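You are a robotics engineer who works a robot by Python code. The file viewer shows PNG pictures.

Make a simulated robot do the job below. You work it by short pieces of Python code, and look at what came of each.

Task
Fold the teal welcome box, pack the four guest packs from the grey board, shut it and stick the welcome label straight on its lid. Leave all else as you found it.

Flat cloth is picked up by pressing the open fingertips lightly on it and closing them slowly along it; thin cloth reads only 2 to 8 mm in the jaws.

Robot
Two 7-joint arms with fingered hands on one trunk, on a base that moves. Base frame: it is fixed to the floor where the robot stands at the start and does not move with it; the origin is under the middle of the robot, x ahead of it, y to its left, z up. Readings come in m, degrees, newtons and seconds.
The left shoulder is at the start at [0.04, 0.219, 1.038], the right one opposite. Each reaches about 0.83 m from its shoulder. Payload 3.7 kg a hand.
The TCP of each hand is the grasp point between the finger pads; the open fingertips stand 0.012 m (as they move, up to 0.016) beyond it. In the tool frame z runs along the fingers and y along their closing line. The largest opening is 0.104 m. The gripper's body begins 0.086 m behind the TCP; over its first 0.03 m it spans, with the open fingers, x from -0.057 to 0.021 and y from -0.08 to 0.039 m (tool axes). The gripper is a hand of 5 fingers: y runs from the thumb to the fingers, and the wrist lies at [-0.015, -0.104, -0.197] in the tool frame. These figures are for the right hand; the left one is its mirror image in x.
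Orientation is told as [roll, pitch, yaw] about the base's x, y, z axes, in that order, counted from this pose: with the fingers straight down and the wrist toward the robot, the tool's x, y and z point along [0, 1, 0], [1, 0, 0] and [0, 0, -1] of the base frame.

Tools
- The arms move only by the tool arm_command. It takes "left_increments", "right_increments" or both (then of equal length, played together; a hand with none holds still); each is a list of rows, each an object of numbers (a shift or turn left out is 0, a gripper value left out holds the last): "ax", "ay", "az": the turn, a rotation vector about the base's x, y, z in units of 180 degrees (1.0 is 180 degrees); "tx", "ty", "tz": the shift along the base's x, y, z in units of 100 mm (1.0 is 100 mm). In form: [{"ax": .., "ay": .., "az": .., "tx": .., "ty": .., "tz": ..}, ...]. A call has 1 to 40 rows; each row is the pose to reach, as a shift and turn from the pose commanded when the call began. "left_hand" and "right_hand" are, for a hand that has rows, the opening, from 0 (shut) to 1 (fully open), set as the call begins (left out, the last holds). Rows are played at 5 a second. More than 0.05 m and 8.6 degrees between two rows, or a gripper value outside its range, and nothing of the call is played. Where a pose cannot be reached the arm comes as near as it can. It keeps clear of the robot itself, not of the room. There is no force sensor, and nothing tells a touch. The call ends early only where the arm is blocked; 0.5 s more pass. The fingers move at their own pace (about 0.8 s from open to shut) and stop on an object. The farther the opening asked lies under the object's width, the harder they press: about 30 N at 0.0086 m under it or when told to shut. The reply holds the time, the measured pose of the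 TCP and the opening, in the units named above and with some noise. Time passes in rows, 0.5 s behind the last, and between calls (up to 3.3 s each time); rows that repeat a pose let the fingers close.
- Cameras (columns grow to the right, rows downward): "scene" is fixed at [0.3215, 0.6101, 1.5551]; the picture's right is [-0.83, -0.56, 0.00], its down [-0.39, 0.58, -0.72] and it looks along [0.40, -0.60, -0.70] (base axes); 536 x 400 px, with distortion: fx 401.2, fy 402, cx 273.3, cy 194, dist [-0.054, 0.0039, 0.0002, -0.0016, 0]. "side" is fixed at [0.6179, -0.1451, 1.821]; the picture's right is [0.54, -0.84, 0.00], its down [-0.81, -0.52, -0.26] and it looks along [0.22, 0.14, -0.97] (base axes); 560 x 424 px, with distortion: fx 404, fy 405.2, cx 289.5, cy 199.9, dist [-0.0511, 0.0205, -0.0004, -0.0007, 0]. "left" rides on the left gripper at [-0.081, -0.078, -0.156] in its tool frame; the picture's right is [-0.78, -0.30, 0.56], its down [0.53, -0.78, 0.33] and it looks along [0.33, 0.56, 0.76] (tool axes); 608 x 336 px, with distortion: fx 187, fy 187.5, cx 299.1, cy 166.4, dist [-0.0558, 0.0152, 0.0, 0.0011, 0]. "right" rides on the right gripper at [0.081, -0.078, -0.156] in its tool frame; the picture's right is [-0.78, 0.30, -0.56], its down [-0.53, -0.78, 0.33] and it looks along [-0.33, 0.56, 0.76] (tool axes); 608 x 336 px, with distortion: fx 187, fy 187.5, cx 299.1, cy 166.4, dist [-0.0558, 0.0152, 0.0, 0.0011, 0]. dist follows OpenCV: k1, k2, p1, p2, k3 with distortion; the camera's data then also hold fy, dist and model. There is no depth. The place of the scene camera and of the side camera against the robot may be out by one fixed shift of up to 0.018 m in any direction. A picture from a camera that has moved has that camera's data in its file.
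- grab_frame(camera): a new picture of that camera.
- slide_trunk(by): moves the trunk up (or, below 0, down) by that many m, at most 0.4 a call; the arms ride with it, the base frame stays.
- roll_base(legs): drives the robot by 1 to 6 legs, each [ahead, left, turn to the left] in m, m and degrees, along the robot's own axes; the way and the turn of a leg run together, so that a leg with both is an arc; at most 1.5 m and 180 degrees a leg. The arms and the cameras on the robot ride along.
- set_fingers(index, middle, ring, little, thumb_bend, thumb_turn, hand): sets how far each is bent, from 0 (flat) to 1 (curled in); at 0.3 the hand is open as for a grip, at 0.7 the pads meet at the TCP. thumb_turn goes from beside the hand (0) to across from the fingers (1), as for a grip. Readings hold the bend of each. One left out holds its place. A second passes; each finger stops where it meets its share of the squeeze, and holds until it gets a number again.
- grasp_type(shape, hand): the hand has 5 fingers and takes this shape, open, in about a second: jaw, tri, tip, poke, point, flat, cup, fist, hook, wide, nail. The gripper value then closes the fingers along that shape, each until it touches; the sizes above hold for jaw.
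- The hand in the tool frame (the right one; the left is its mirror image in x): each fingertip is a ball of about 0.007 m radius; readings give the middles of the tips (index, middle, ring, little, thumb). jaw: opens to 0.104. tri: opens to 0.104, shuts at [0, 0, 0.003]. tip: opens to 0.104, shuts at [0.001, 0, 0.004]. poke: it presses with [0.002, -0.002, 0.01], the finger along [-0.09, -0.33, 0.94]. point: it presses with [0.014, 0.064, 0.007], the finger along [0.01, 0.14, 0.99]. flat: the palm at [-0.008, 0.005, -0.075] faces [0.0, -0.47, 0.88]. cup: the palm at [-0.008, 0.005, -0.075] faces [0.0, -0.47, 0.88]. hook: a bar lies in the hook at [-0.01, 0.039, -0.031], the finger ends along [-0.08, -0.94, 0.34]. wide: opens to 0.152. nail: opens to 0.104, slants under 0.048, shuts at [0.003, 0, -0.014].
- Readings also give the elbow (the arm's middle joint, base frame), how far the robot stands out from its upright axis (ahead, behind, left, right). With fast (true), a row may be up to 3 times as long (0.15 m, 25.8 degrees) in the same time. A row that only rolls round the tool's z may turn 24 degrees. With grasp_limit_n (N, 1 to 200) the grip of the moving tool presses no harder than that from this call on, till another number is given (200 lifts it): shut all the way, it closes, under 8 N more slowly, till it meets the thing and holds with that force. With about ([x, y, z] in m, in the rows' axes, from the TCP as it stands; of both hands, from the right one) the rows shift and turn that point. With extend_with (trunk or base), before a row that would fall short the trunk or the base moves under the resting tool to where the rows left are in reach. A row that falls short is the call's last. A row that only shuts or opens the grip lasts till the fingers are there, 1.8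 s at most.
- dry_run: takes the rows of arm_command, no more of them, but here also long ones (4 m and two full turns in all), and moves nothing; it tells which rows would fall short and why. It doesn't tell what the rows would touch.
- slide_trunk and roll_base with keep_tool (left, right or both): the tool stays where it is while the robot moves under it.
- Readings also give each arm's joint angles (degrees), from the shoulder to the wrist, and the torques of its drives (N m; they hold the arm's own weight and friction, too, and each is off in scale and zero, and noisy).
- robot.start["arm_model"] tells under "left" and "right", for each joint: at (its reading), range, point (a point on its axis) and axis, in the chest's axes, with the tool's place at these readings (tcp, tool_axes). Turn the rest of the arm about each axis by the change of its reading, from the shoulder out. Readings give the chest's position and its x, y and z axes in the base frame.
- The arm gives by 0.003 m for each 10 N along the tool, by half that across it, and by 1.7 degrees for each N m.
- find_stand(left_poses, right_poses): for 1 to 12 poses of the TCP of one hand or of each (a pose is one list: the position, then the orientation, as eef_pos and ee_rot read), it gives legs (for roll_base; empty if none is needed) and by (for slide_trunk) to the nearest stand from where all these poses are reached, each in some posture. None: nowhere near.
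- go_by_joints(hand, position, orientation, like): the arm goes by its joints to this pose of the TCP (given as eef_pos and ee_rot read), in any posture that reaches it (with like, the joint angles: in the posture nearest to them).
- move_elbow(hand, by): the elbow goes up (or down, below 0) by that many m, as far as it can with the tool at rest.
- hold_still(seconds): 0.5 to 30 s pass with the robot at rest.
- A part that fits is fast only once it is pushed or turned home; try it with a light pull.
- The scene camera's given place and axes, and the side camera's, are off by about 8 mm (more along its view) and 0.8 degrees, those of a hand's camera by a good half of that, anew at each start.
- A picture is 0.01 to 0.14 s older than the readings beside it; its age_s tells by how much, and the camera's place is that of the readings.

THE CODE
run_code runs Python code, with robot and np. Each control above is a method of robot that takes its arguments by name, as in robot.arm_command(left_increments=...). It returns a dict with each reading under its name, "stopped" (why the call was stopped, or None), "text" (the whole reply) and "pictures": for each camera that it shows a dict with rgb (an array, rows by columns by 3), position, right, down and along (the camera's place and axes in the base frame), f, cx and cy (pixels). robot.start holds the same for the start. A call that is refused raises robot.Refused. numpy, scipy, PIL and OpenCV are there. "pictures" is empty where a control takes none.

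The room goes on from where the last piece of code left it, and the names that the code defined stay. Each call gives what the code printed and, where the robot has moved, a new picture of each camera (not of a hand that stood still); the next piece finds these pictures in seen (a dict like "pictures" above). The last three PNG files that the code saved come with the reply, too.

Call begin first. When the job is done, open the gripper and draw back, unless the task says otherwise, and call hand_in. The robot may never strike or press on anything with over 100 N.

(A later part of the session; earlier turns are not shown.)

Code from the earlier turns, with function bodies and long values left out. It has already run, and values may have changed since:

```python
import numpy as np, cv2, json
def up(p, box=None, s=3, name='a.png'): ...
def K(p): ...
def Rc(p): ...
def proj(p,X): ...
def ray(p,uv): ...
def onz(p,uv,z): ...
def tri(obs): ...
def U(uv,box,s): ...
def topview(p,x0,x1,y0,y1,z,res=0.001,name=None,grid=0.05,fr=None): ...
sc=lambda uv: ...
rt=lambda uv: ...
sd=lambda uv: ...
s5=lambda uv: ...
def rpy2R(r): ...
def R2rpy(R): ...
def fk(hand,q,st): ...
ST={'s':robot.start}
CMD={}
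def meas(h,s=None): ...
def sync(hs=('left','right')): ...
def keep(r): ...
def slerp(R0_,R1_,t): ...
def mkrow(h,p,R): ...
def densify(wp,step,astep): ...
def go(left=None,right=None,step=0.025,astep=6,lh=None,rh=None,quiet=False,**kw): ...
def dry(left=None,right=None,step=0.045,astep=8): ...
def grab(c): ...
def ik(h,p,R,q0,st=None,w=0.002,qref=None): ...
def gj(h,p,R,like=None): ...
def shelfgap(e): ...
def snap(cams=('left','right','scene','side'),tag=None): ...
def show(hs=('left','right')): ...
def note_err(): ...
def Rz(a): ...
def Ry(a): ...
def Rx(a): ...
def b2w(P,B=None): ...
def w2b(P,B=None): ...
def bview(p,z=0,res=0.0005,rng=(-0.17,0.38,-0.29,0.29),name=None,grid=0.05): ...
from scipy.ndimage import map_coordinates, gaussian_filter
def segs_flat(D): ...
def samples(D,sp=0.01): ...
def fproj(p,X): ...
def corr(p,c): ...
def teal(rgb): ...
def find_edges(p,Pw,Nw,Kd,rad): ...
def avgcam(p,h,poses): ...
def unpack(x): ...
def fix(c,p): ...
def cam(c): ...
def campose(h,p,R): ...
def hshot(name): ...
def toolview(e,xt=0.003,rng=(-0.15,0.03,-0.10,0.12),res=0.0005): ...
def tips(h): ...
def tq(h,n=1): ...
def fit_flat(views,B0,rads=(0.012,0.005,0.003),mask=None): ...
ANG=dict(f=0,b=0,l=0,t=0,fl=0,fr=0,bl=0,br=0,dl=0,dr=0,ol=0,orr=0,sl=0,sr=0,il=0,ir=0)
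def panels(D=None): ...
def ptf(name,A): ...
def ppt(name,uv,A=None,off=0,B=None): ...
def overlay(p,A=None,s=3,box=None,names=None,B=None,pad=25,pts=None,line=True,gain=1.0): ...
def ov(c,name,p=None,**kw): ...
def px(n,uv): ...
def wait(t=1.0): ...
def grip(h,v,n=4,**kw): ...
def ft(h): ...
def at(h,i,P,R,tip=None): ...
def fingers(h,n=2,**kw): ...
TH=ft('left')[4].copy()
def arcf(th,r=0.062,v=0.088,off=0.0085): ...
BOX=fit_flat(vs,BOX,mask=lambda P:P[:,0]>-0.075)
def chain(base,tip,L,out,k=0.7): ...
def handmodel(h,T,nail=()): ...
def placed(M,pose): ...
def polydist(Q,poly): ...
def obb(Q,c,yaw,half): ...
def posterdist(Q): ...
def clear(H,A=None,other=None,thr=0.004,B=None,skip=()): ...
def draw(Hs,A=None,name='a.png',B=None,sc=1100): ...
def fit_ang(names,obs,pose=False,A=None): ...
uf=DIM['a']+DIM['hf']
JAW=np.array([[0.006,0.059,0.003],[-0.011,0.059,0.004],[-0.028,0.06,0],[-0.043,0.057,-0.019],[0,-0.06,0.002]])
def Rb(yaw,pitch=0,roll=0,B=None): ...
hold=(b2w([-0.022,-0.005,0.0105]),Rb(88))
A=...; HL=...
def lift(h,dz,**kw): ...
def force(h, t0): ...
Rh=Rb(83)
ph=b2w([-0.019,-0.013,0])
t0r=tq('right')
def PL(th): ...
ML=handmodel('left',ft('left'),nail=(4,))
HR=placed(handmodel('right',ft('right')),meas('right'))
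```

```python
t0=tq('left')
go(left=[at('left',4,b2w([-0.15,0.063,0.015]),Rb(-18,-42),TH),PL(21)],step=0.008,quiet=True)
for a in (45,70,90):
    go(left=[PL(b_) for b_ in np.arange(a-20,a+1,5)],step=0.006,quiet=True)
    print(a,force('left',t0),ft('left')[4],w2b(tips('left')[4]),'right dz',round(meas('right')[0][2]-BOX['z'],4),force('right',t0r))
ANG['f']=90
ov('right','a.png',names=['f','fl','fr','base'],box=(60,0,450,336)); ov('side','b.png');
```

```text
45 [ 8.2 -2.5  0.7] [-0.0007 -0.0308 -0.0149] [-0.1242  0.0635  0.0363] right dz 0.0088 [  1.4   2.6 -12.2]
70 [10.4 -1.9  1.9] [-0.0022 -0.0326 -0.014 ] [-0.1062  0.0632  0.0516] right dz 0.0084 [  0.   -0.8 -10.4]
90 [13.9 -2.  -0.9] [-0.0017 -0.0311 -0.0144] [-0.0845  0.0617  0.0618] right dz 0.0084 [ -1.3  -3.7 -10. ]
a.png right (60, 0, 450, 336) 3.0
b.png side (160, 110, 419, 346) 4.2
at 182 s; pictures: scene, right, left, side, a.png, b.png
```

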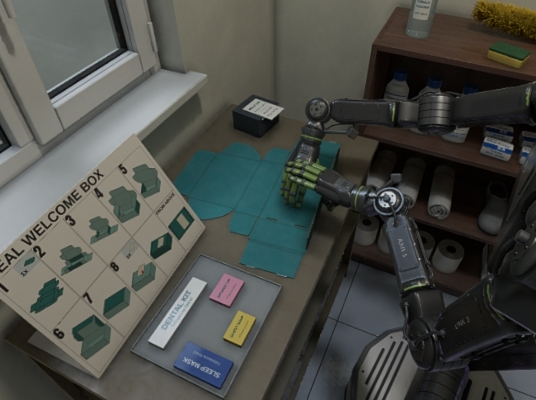

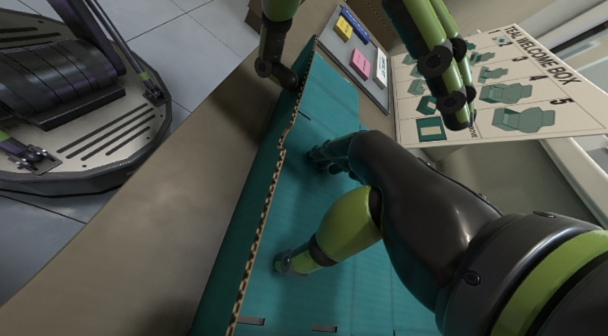

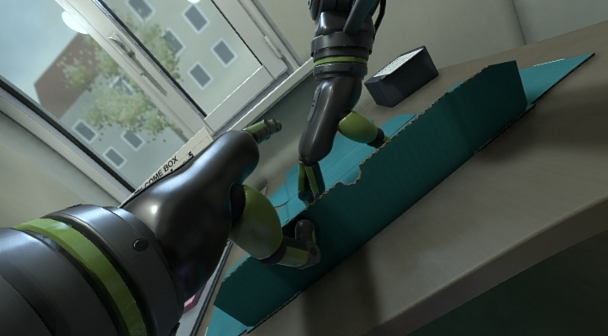

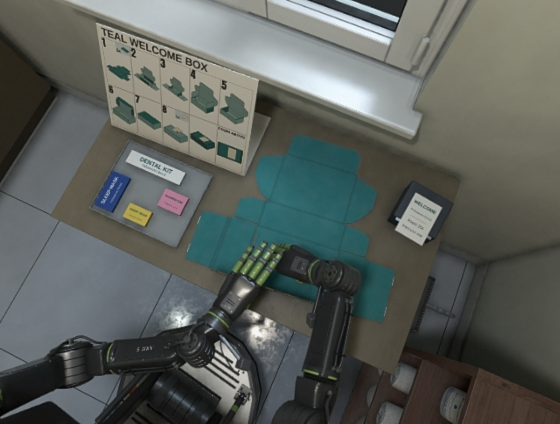

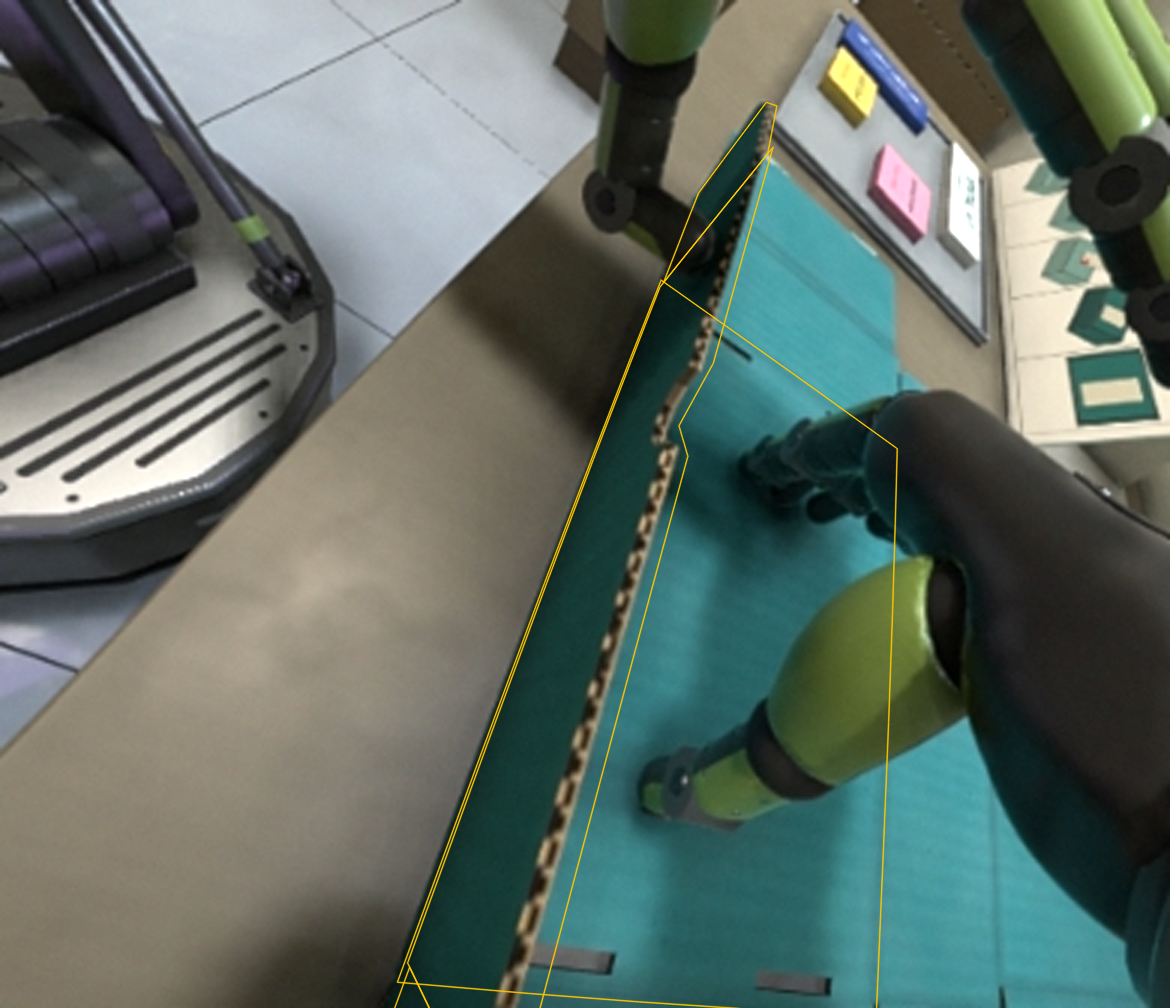

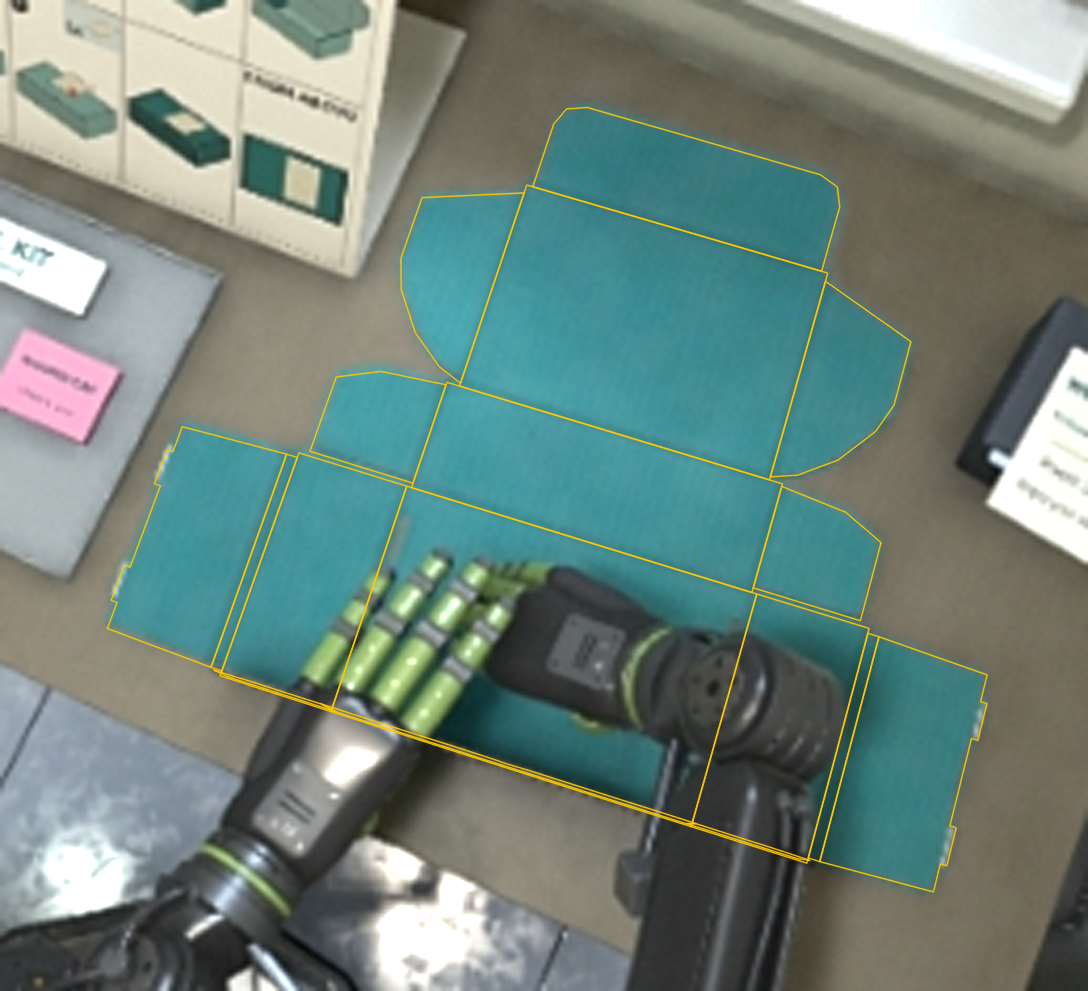

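```python
go(left=[PL(b_) for b_ in (95,100,105,111)],step=0.006,quiet=True)
ANG['f']=107
ov('right','a.png',names=['f','fl','fr','base'],box=(60,0,450,336))
go(left=[PL(b_) for b_ in (100,90,80,70)],step=0.008,quiet=True); wait(2)
ANG['f']=88
ov('right','b.png',names=['f','fl','fr','base'],box=(60,0,450,336)); ov('scene','c.png',names=['f','fl','fr','base']);
```

```text
a.png right (60, 0, 450, 336) 3.0
b.png right (60, 0, 450, 336) 3.0
c.png scene (234, 121, 364, 275) 6.5
at 191 s; pictures: scene, left, side, a.png, b.png, c.png
```

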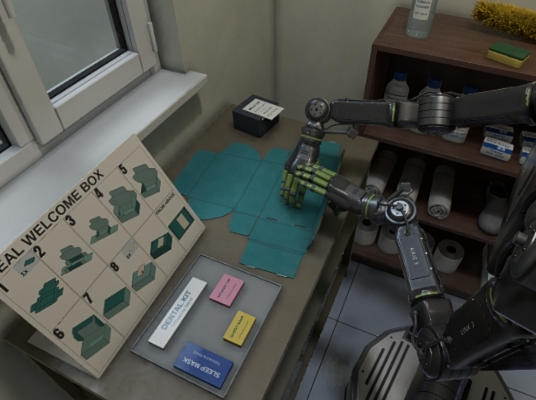

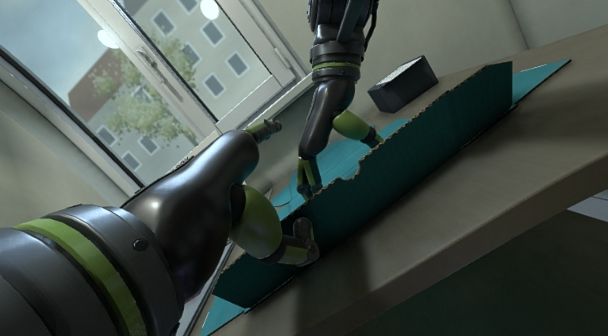

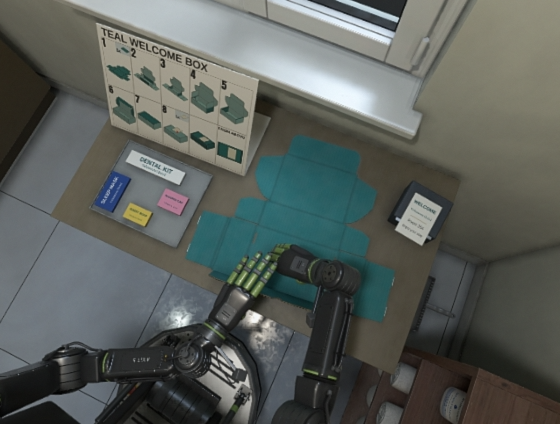

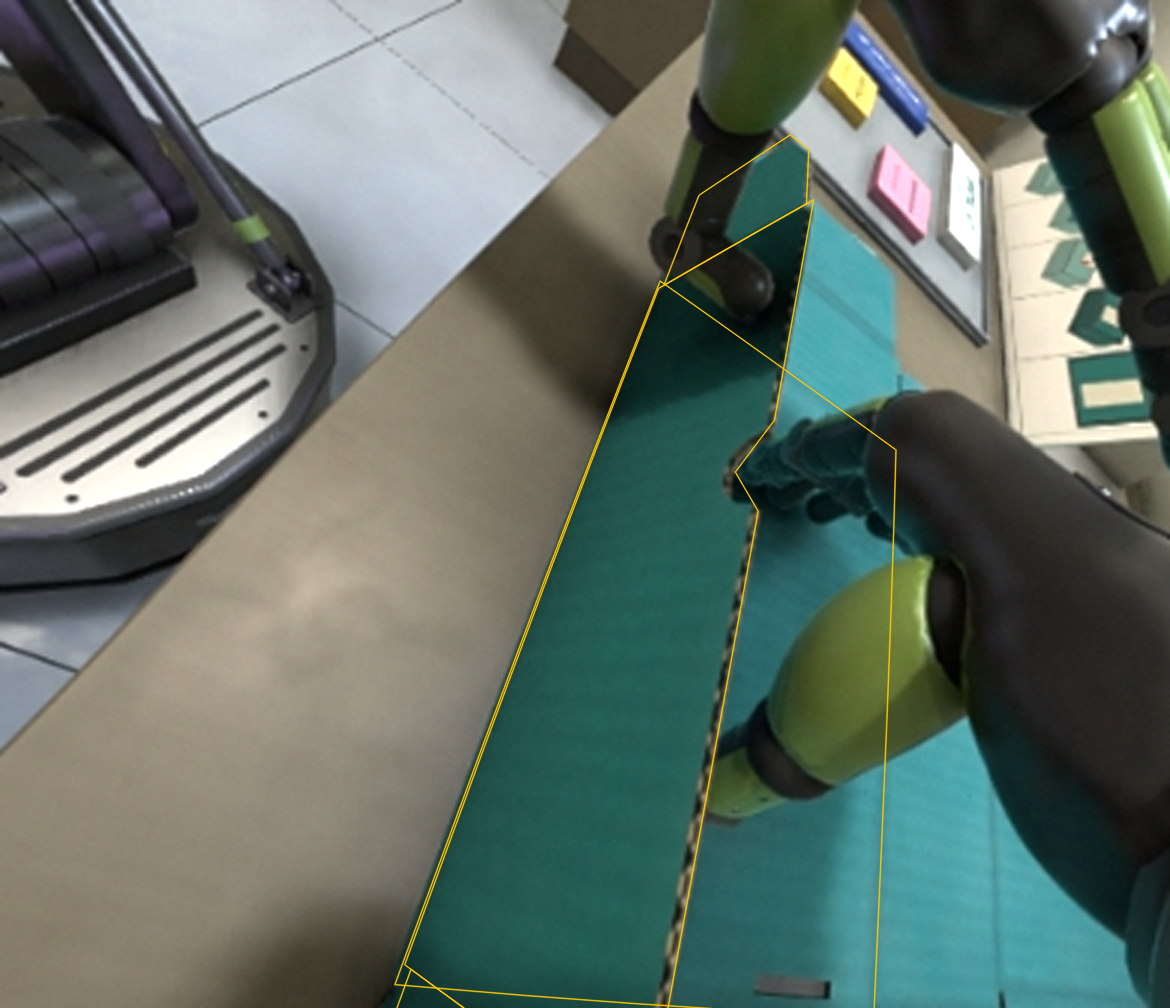

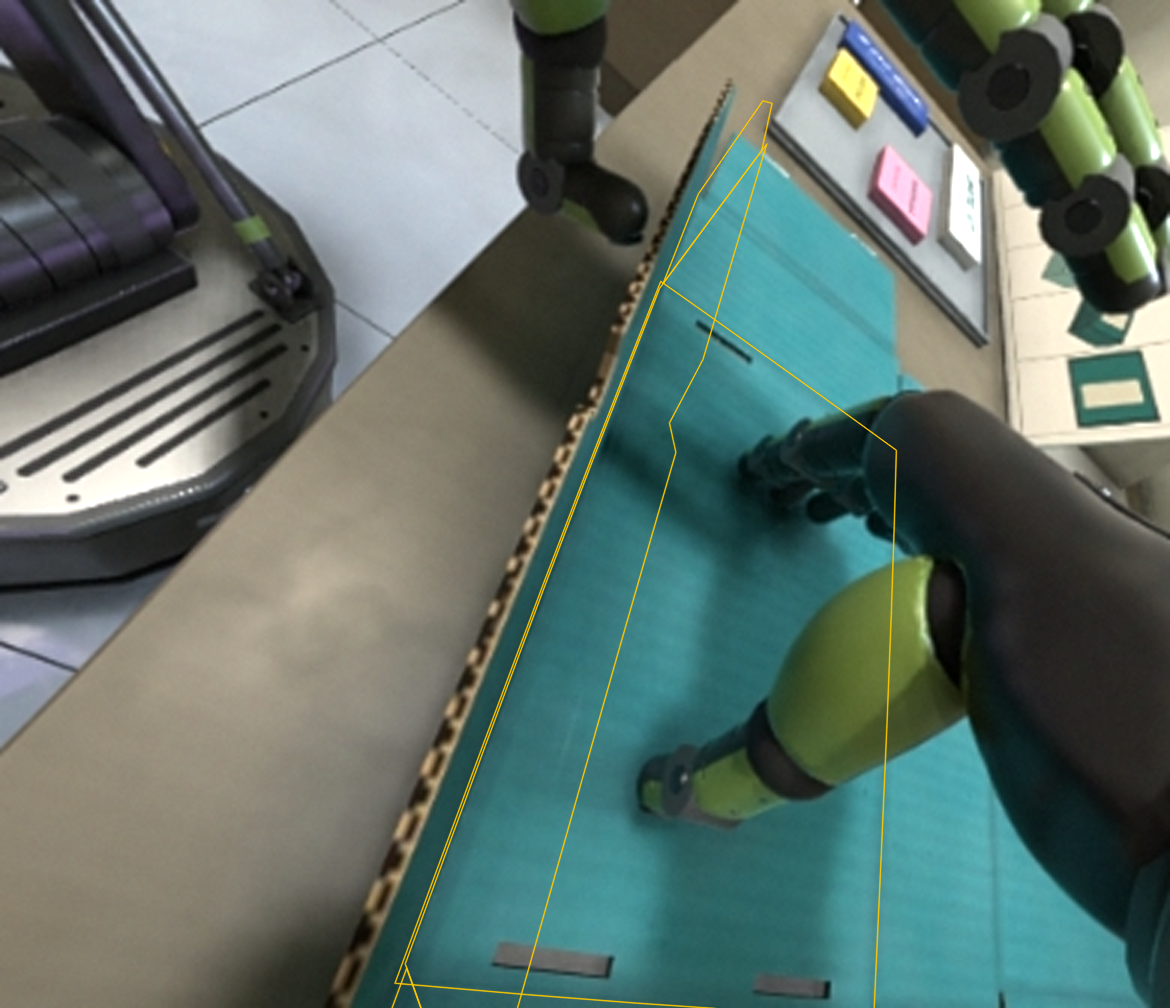

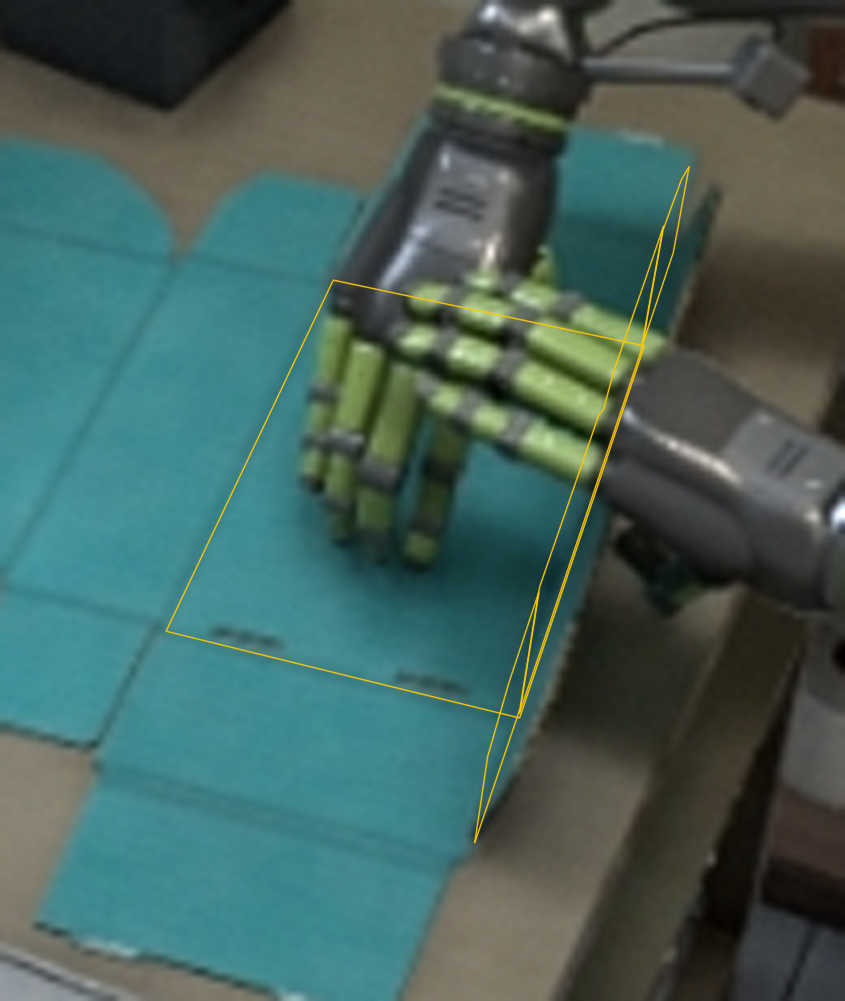

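```python
go(left=[PL(b_) for b_ in (60,50,42)],step=0.008,quiet=True)
def auto_f(p,lo=20,hi=170):
    # brown cut edge of the front wall: score along the modelled free edge
    f_=p['rgb'].astype(float); Bn=gaussian_filter((f_[...,0]-f_[...,2]),0.6); G=gaussian_filter(f_.mean(-1),0.6); best=[]
    for a in np.arange(lo,hi,0.5):
        uv=fproj(p,ppt('f',np.linspace((-uf,-0.07),(-uf,-0.018),60),dict(ANG,f=a),-0.001)); g=map_coordinates(G,(uv[:,1],uv[:,0]),order=1,mode='nearest')
        best.append((np.abs(np.diff(g)).mean(),a))
    return max(best)[1]
for t in(0.5,3,10):
    wait(t); p=cam('right'); print(ST['s']['time'],auto_f(p))
ANG['f']=auto_f(p)
ov('right','b.png',p=p,names=['f','fl','fr','base'],box=(60,0,450,336));
```

```text
195.1 72.5
198.4 72.5
208.4 72.5
b.png right (60, 0, 450, 336) 3.0
at 209 s; pictures: scene, left, side, b.png
```

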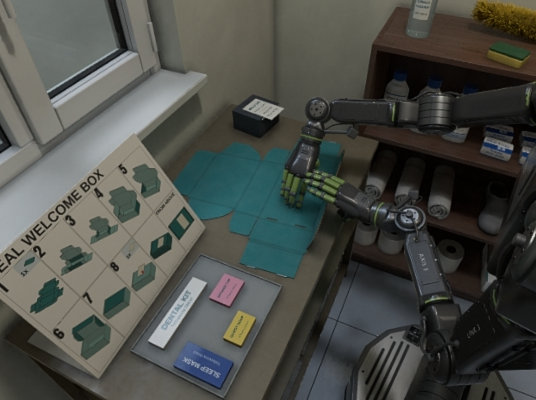

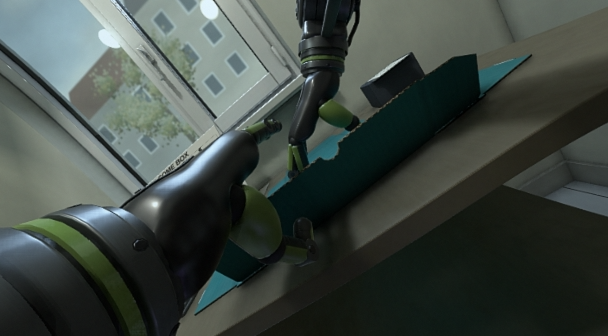

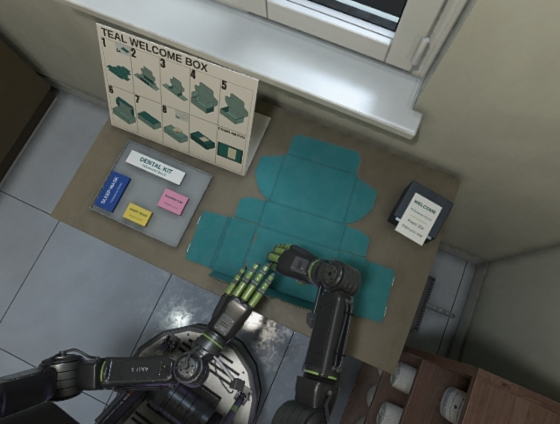

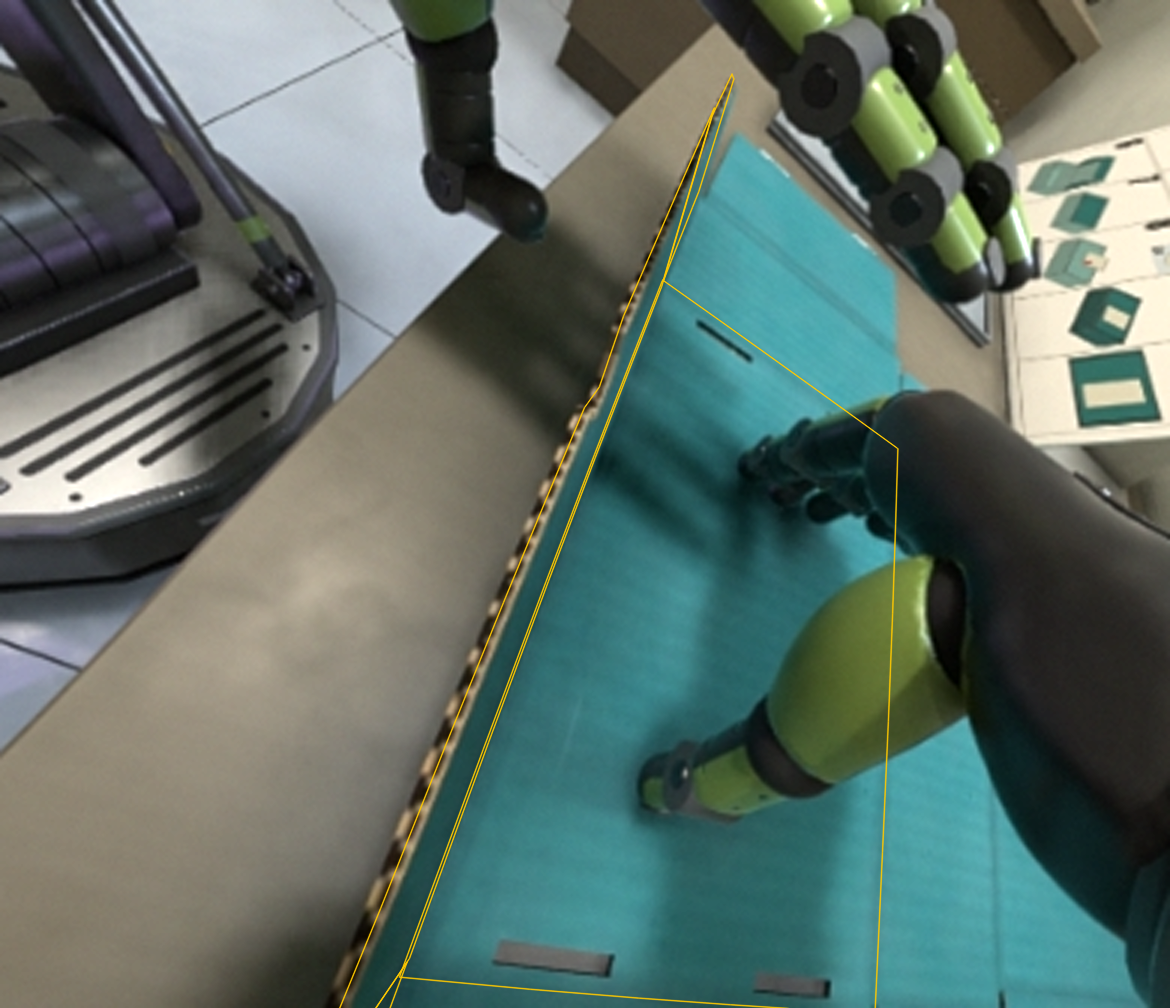

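```python
def trunk(by,**kw):
    z0=ST['s']['chest position'][2]; keep(robot.slide_trunk(by=by,**kw))
    if 'keep_tool' not in kw:
        for h in CMD: CMD[h]=(CMD[h][0]+[0,0,by],CMD[h][1])
    show()
go(left=(CMD['left'][0]+[-0.01,0.01,0.07],CMD['left'][1]),quiet=True)
lift('right',0.02); go(right=(b2w([0.014,-0.013,0.08]),Rh),quiet=True)
trunk(-0.045)
ph=b2w([0.014,-0.013,0]); go(right=(ph+[0,0,0.02],Rh),quiet=True); t0r=tq('right')
go(right=(ph+[0,0,0.002],Rh),step=0.006); print(force('right',t0r))
def PL(th): return at('left',4,arcf(th,v=0.055),Rb(-18,np.interp(th,[60,100,130],[-36,-30,-24])),TH)
HR=placed(handmodel('right',ft('right')),meas('right'))
for th in(62,80,100,115,131): print(th,clear(placed(ML,PL(th)),dict(ANG,f=max(th,72)),HR),{k:v for k,v in clear(HR,dict(ANG,f=max(th,72)),thr=0.012).items() if k.endswith(':f')})
```

```text
left [ 0.5975 -0.0445  0.8341] [  0.1 -41.6  -2.2] err mm [ 1.3 -0.6  2.1] deg [0.1 0.4 0.1] open 0.1058 
   q [3.5, 0.0, -52.5, 108.5, -59.6, -59.8, 57.8] elbow [0.218, 0.2005, 0.8274] 
right [ 0.7258 -0.0883  0.8   ] [ 0.1  0.2 98.8] err mm [-2.5  1.6  0.6] deg [-0.2  0.1  0.1] open 0.1041 
   q [63.2, 11.3, -48.6, 39.4, 83.2, -83.8, -82.6] elbow [0.4727, -0.265, 1.0119] gap 0.187
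right [ 0.7261 -0.0877  0.7727] [-0.3 -1.1 98.8] err mm [-2.2  2.2  6.3] deg [ 1.1 -0.1  0.1] open 0.1035 
   q [62.3, 9.1, -47.8, 32.8, 83.3, -81.5, -88.3] elbow [0.4719, -0.2533, 1.0092] gap 0.198
[  1.    1.1 -11.8]
62 {'HAND idxT:palm': 20.9} {}
80 {'thT:f': -0.4, 'HAND idxT:palm': 14.2} {}
100 {'thT:f': -0.6, 'HAND idxT:palm': 12.5} {}
115 {'thT:f': -0.7, 'HAND idxT:palm': 7.9} {}
131 {'thT:f': -0.7, 'HAND idxT:palm': 0.2} {}
at 217 s; pictures: scene, right, left, side
```

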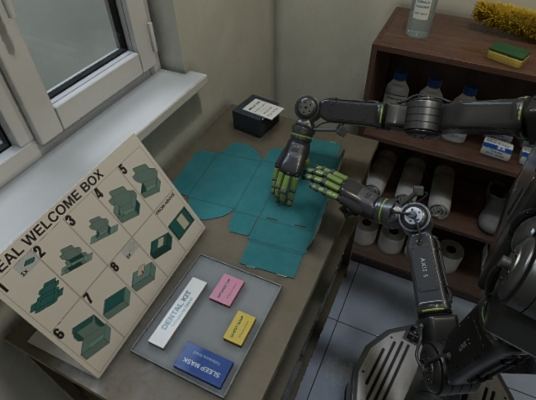

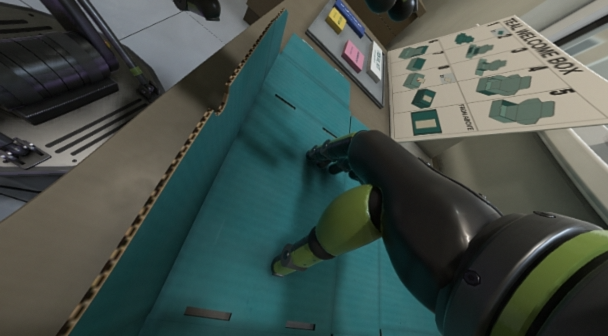

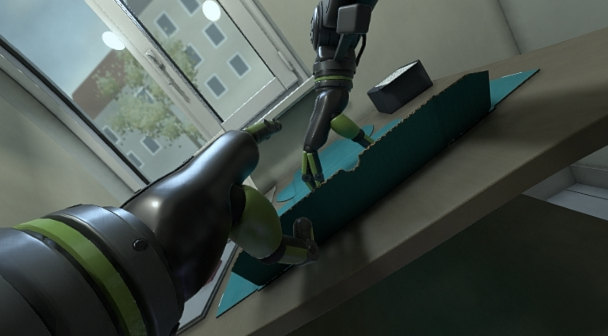

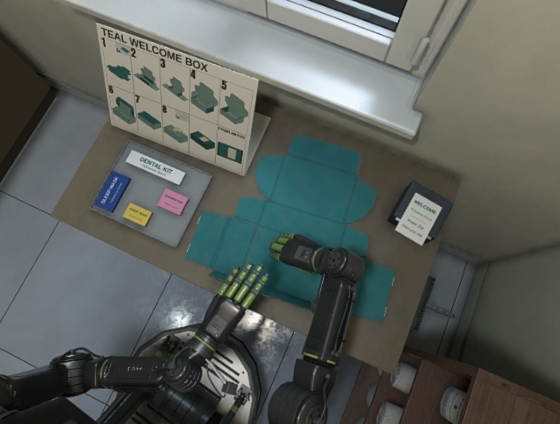

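```python
def PL(th): return at('left',4,arcf(th,v=0.070),Rb(-12,np.interp(th,[60,100,130],[-38,-33,-30])),TH)
for th in(100,131): print(th,clear(placed(ML,PL(th)),dict(ANG,f=max(th,72)),HR))
go(left=[PL(60)],step=0.012,quiet=True)
go(left=[PL(b_) for b_ in np.arange(65,131,5)],step=0.006,quiet=True); wait(0.5)
p=cam('right'); a1=auto_f(p); print('held',a1,w2b(tips('left')[4]))
ov('right','a.png',p=p,A=dict(ANG,f=126),names=['f','fl','fr','base'],box=(60,0,450,336))
go(left=[PL(b_) for b_ in (120,110,100,90,80,70)],step=0.008,quiet=True); wait(0.5)
p=cam('right'); ANG['f']=auto_f(p); print('rest',ANG['f'])
ov('right','b.png',p=p,names=['f','fl','fr','base'],box=(60,0,450,336));
```

```text
100 {'thT:f': -0.6}
131 {'thT:f': -0.7, 'HAND idxT:palm': 25.8}
held 38.5 [-0.0429  0.0689  0.0553]
a.png right (60, 0, 450, 336) 3.0
rest 90.5
b.png right (60, 0, 450, 336) 3.0
at 227 s; pictures: scene, right, left, side, a.png, b.png
```

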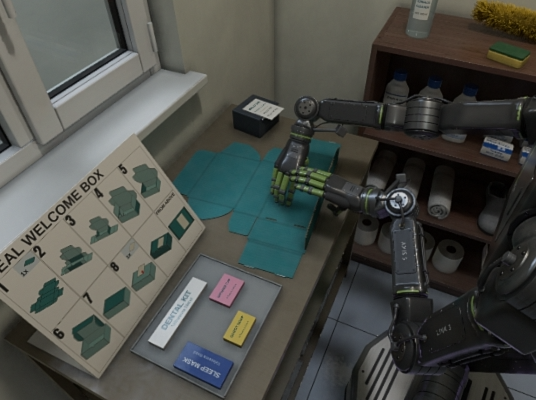

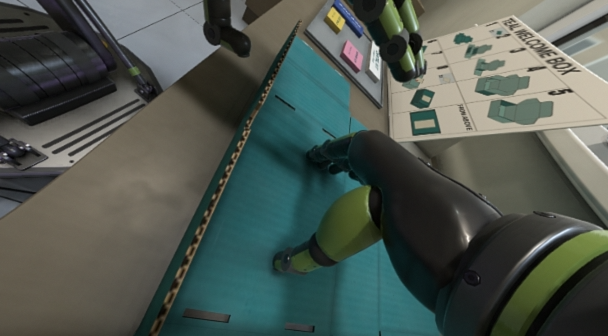

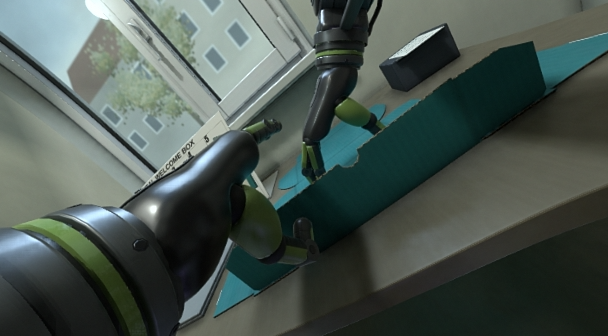

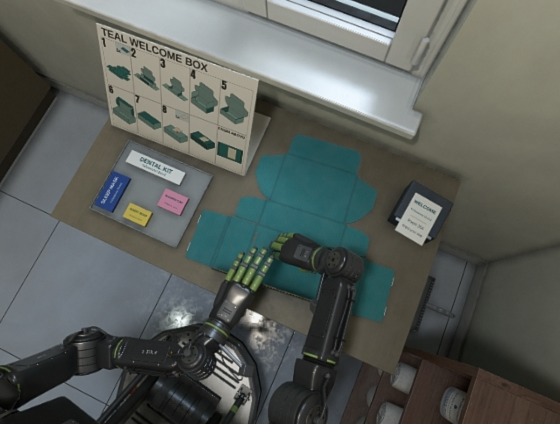

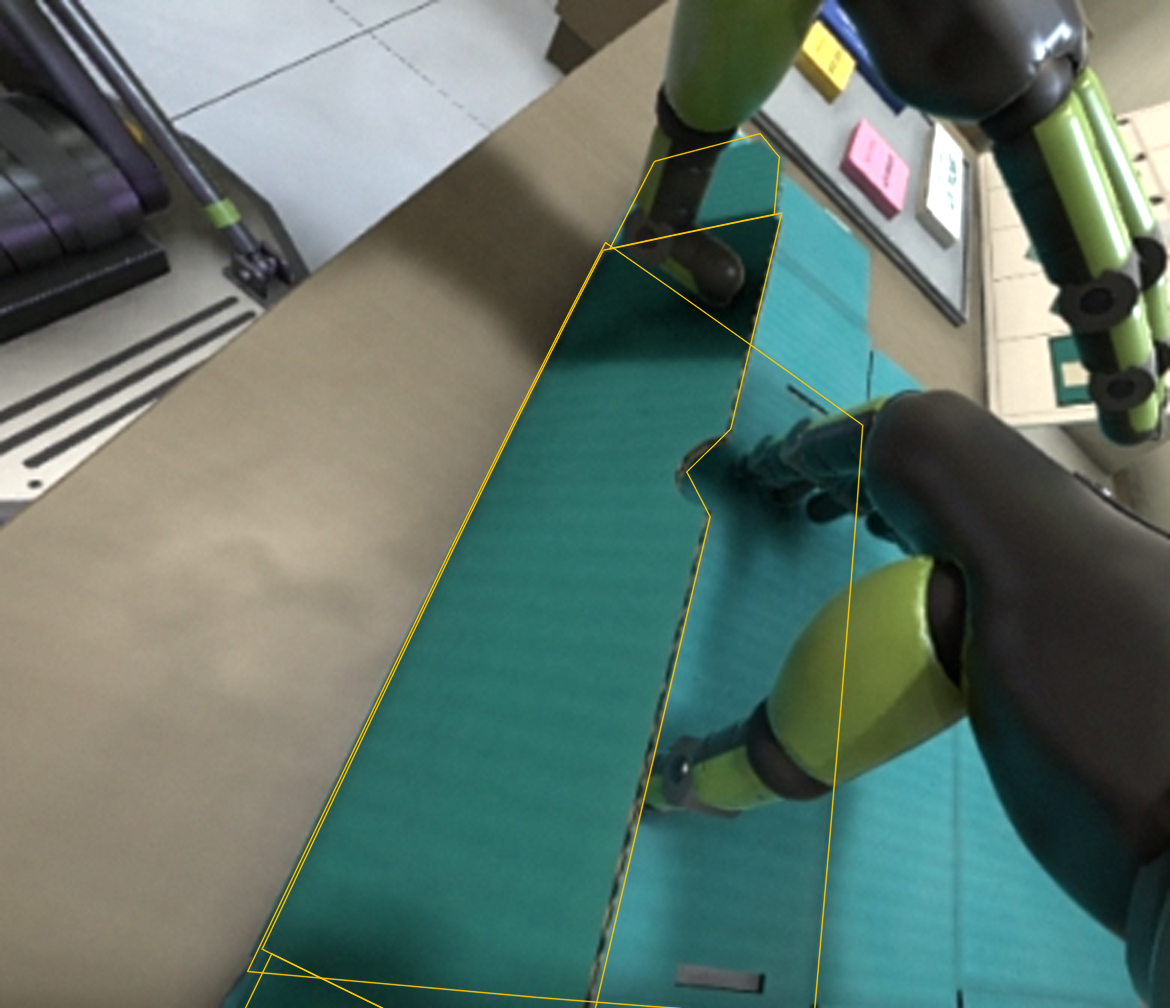

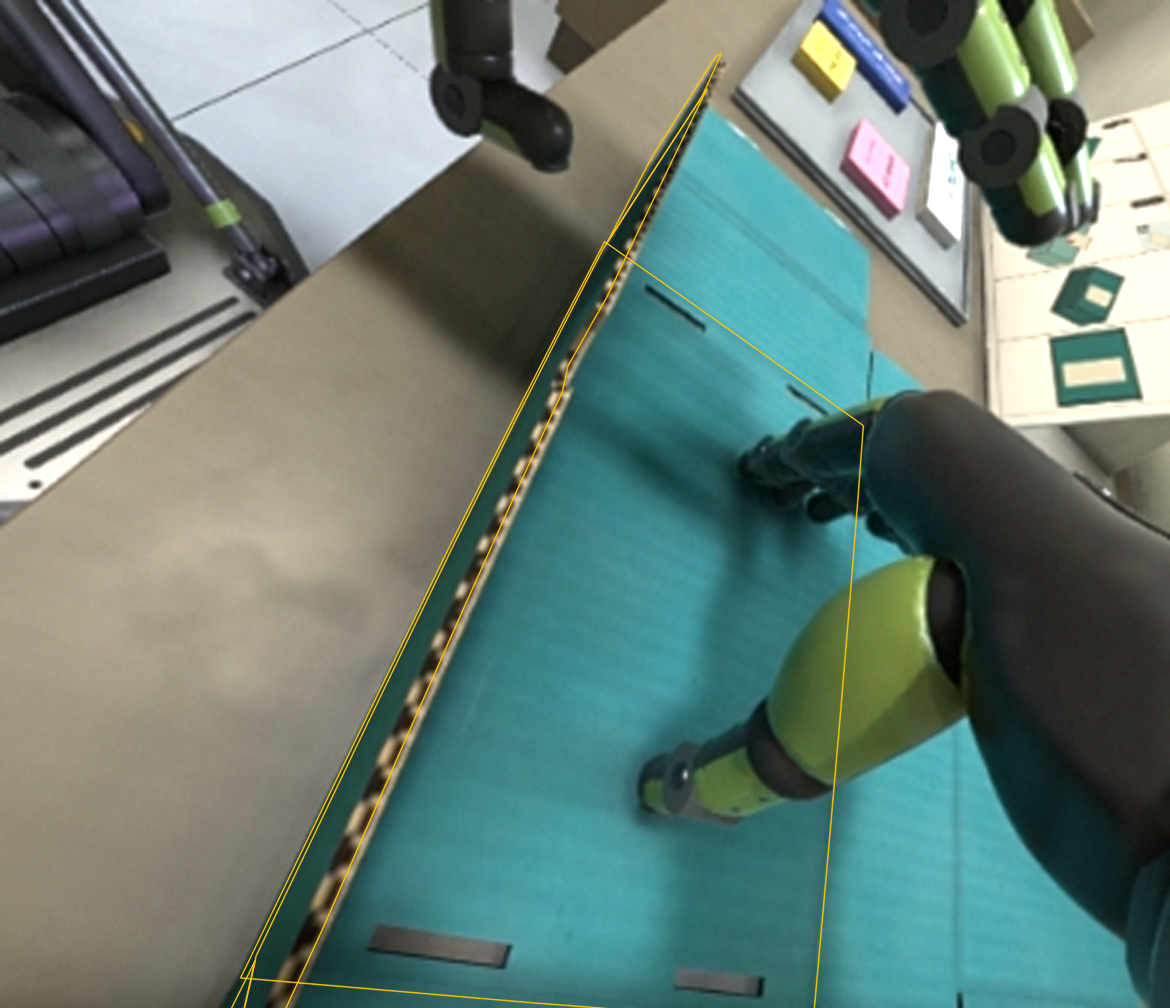

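```python
ANG['f']=90
print(fingers('left',index=0.0,middle=0.0,ring=0.0,little=0.0))
TH=ft('left')[4].copy(); ML=handmodel('left',ft('left'),nail=(4,))
RN=Rb(-20,-3)
def PN(u,v,z,R=None): return at('left',4,b2w([u,v,z]),RN if R is None else R,TH)
for q in[(-0.09,0.235,0.10),(-0.09,0.235,0.0075),(-0.06,0.225,0.0075)]: print(q,clear(placed(ML,PN(*q)),thr=0.008))
go(left=[PN(-0.14,0.09,0.12,Rb(-12,-30)),PN(-0.10,0.235,0.11),PN(-0.092,0.237,0.025)]); t0=tq('left')
for z in(0.015,0.012,0.010,0.008,0.0065):
    go(left=PN(-0.092,0.237,z),quiet=True); print(z,w2b(tips('left')[4]),force('left',t0),tq('left')[4:],ft('left')[4])
ov('left','a.png',box=(200,120,440,336),pts=[tips('left')[4]]);
```

```text
[[-0.0115  0.0965 -0.0244]
 [ 0.0106  0.1062 -0.0191]
 [ 0.0327  0.0974 -0.0242]
 [ 0.0529  0.0765 -0.0381]
 [-0.0008 -0.0289 -0.0145]]
(-0.09, 0.235, 0.1) {}
(-0.09, 0.235, 0.0075) {'th2:table': 2.0, 'thT:table': 2.0}
(-0.06, 0.225, 0.0075) {'th2:il': 6.2, 'thT:il': 0.3, 'th2:table': 2.0, 'thT:table': 2.0}
left [0.5874 0.1209 0.7763] [-0.2 -3.  -4.2] err mm [-0.7  0.3 -0.1] deg [-0.2  0.   0.1] open 0.111 
   q [11.4, 18.7, -30.1, 119.3, 2.5, -84.0, 31.6] elbow [0.2652, 0.3114, 0.8492] 
0.015 [-0.0918  0.2381  0.0157] [ 0.2  0.8 -0.5] [-0.4   0.88 -0.03] [-0.0008 -0.0289 -0.0145]
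0.012 [-0.0923  0.2382  0.015 ] [0.4 0.3 1.1] [-0.48  1.04 -0.05] [-0.0008 -0.0289 -0.0145]
0.01 [-0.0914  0.2378  0.0117] [0.2 0.1 0.7] [-0.42  1.02 -0.05] [-0.0008 -0.0289 -0.0145]
0.008 [-0.0923  0.2374  0.0099] [ 0.9  0.  -0.2] [-0.47  1.   -0.04] [-0.0008 -0.0289 -0.0145]
0.0065 [-0.0926  0.2378  0.0076] [-0.5  0.6  0.5] [-0.45  0.8  -0.11] [-0.0008 -0.0289 -0.0145]
a.png left (200, 120, 440, 336) 4.6
at 238 s; pictures: scene, right, left, side, a.png
```

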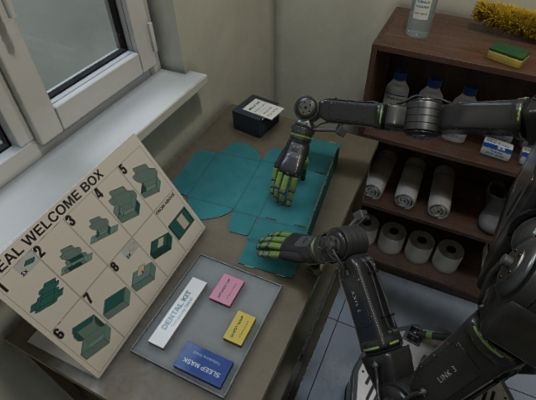

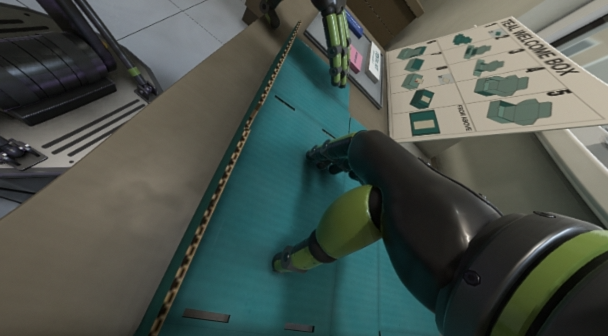

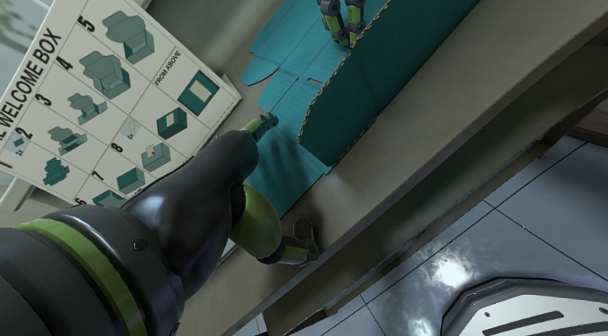

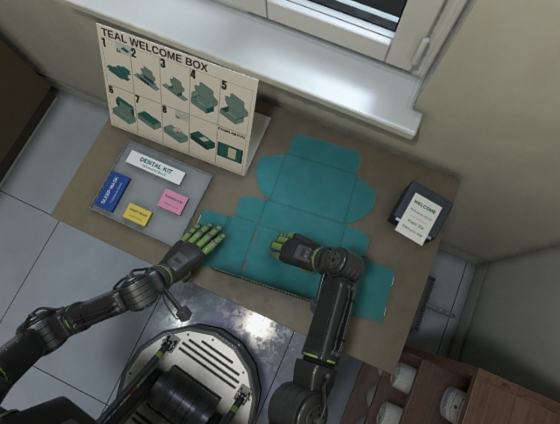

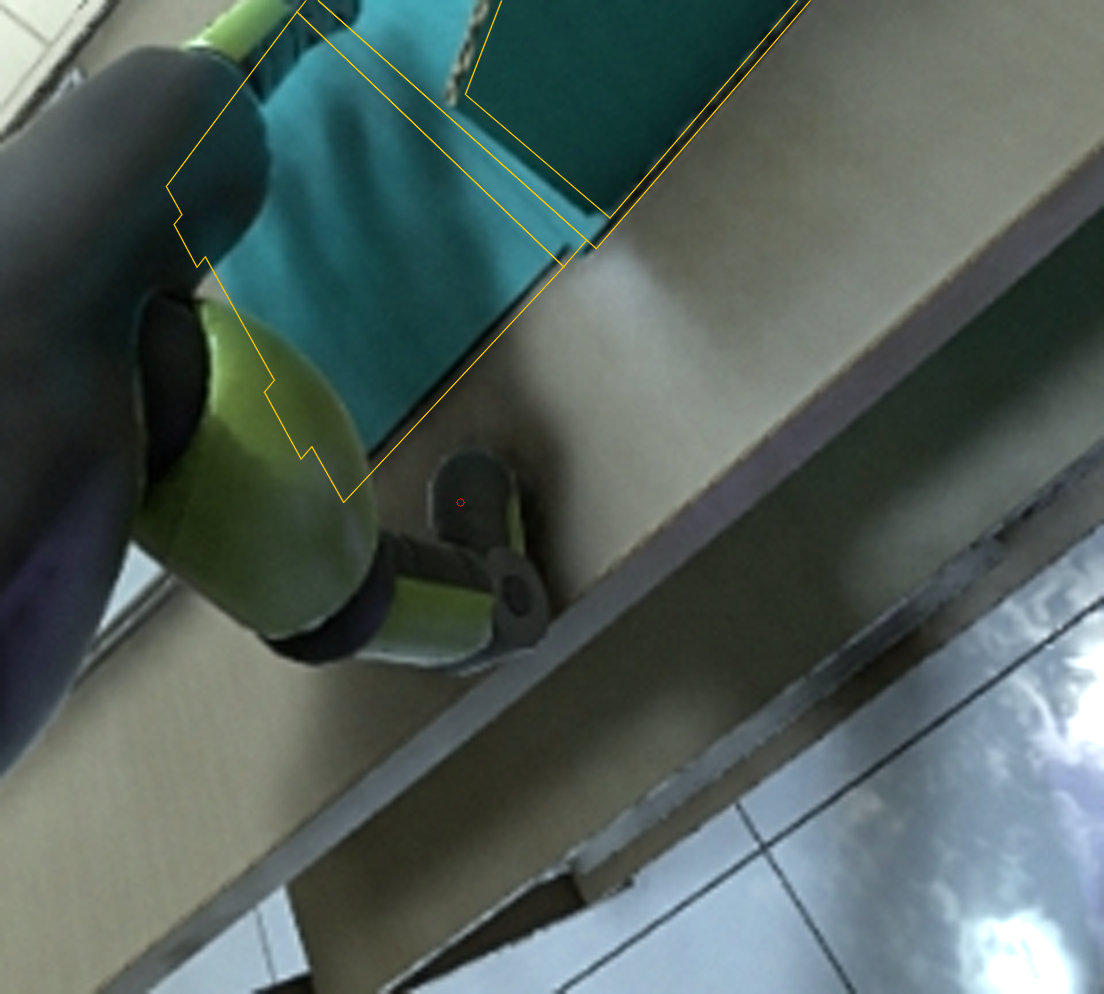

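```python
go(left=PN(-0.092,0.237,0.005),quiet=True); print(tq('left')[4:],ft('left')[4])
for u in(-0.080,-0.076,-0.073,-0.070):
    go(left=PN(u,0.237-(u+0.092)*0.3,0.005),step=0.003,quiet=True); print(u,w2b(tips('left')[4]),force('left',t0),tq('left')[4:],ft('left')[4])
ov('left','a.png',box=(200,120,440,336),line=False)
go(left=PN(-0.070,0.229,0.018),step=0.003,quiet=True); print(w2b(tips('left')[4]),force('left',t0),tq('left')[4:],ft('left')[4])
ov('left','b.png',box=(200,120,440,336)); ov('scene','c.png');
```

```text
[-0.57  0.83  0.  ] [-0.0008 -0.0289 -0.0145]
-0.08 [-0.0814  0.233   0.008 ] [0.  0.5 1.2] [-0.39  0.93 -0.05] [-0.0008 -0.0289 -0.0145]
-0.076 [-0.0765  0.232   0.0067] [0.3 0.3 1.3] [-0.35  0.99 -0.09] [-0.0008 -0.0289 -0.0145]
-0.073 [-0.0724  0.2309  0.0068] [-0.6  0.7  1.8] [-0.47  0.88 -0.04] [-0.0008 -0.0289 -0.0145]
-0.07 [-0.0712  0.2306  0.006 ] [ 0.2 -0.   1. ] [-0.34  0.93 -0.05] [-0.0008 -0.0289 -0.0145]
a.png left (200, 120, 440, 336) 4.6
[-0.071   0.2296  0.0197] [-0.7  0.4  2.4] [-0.53  0.84 -0.11] [-0.0008 -0.0289 -0.0145]
b.png left (200, 120, 440, 336) 4.6
c.png scene (144, 110, 365, 302) 5.2
at 246 s; pictures: scene, right, left, side, a.png, b.png, c.png
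```

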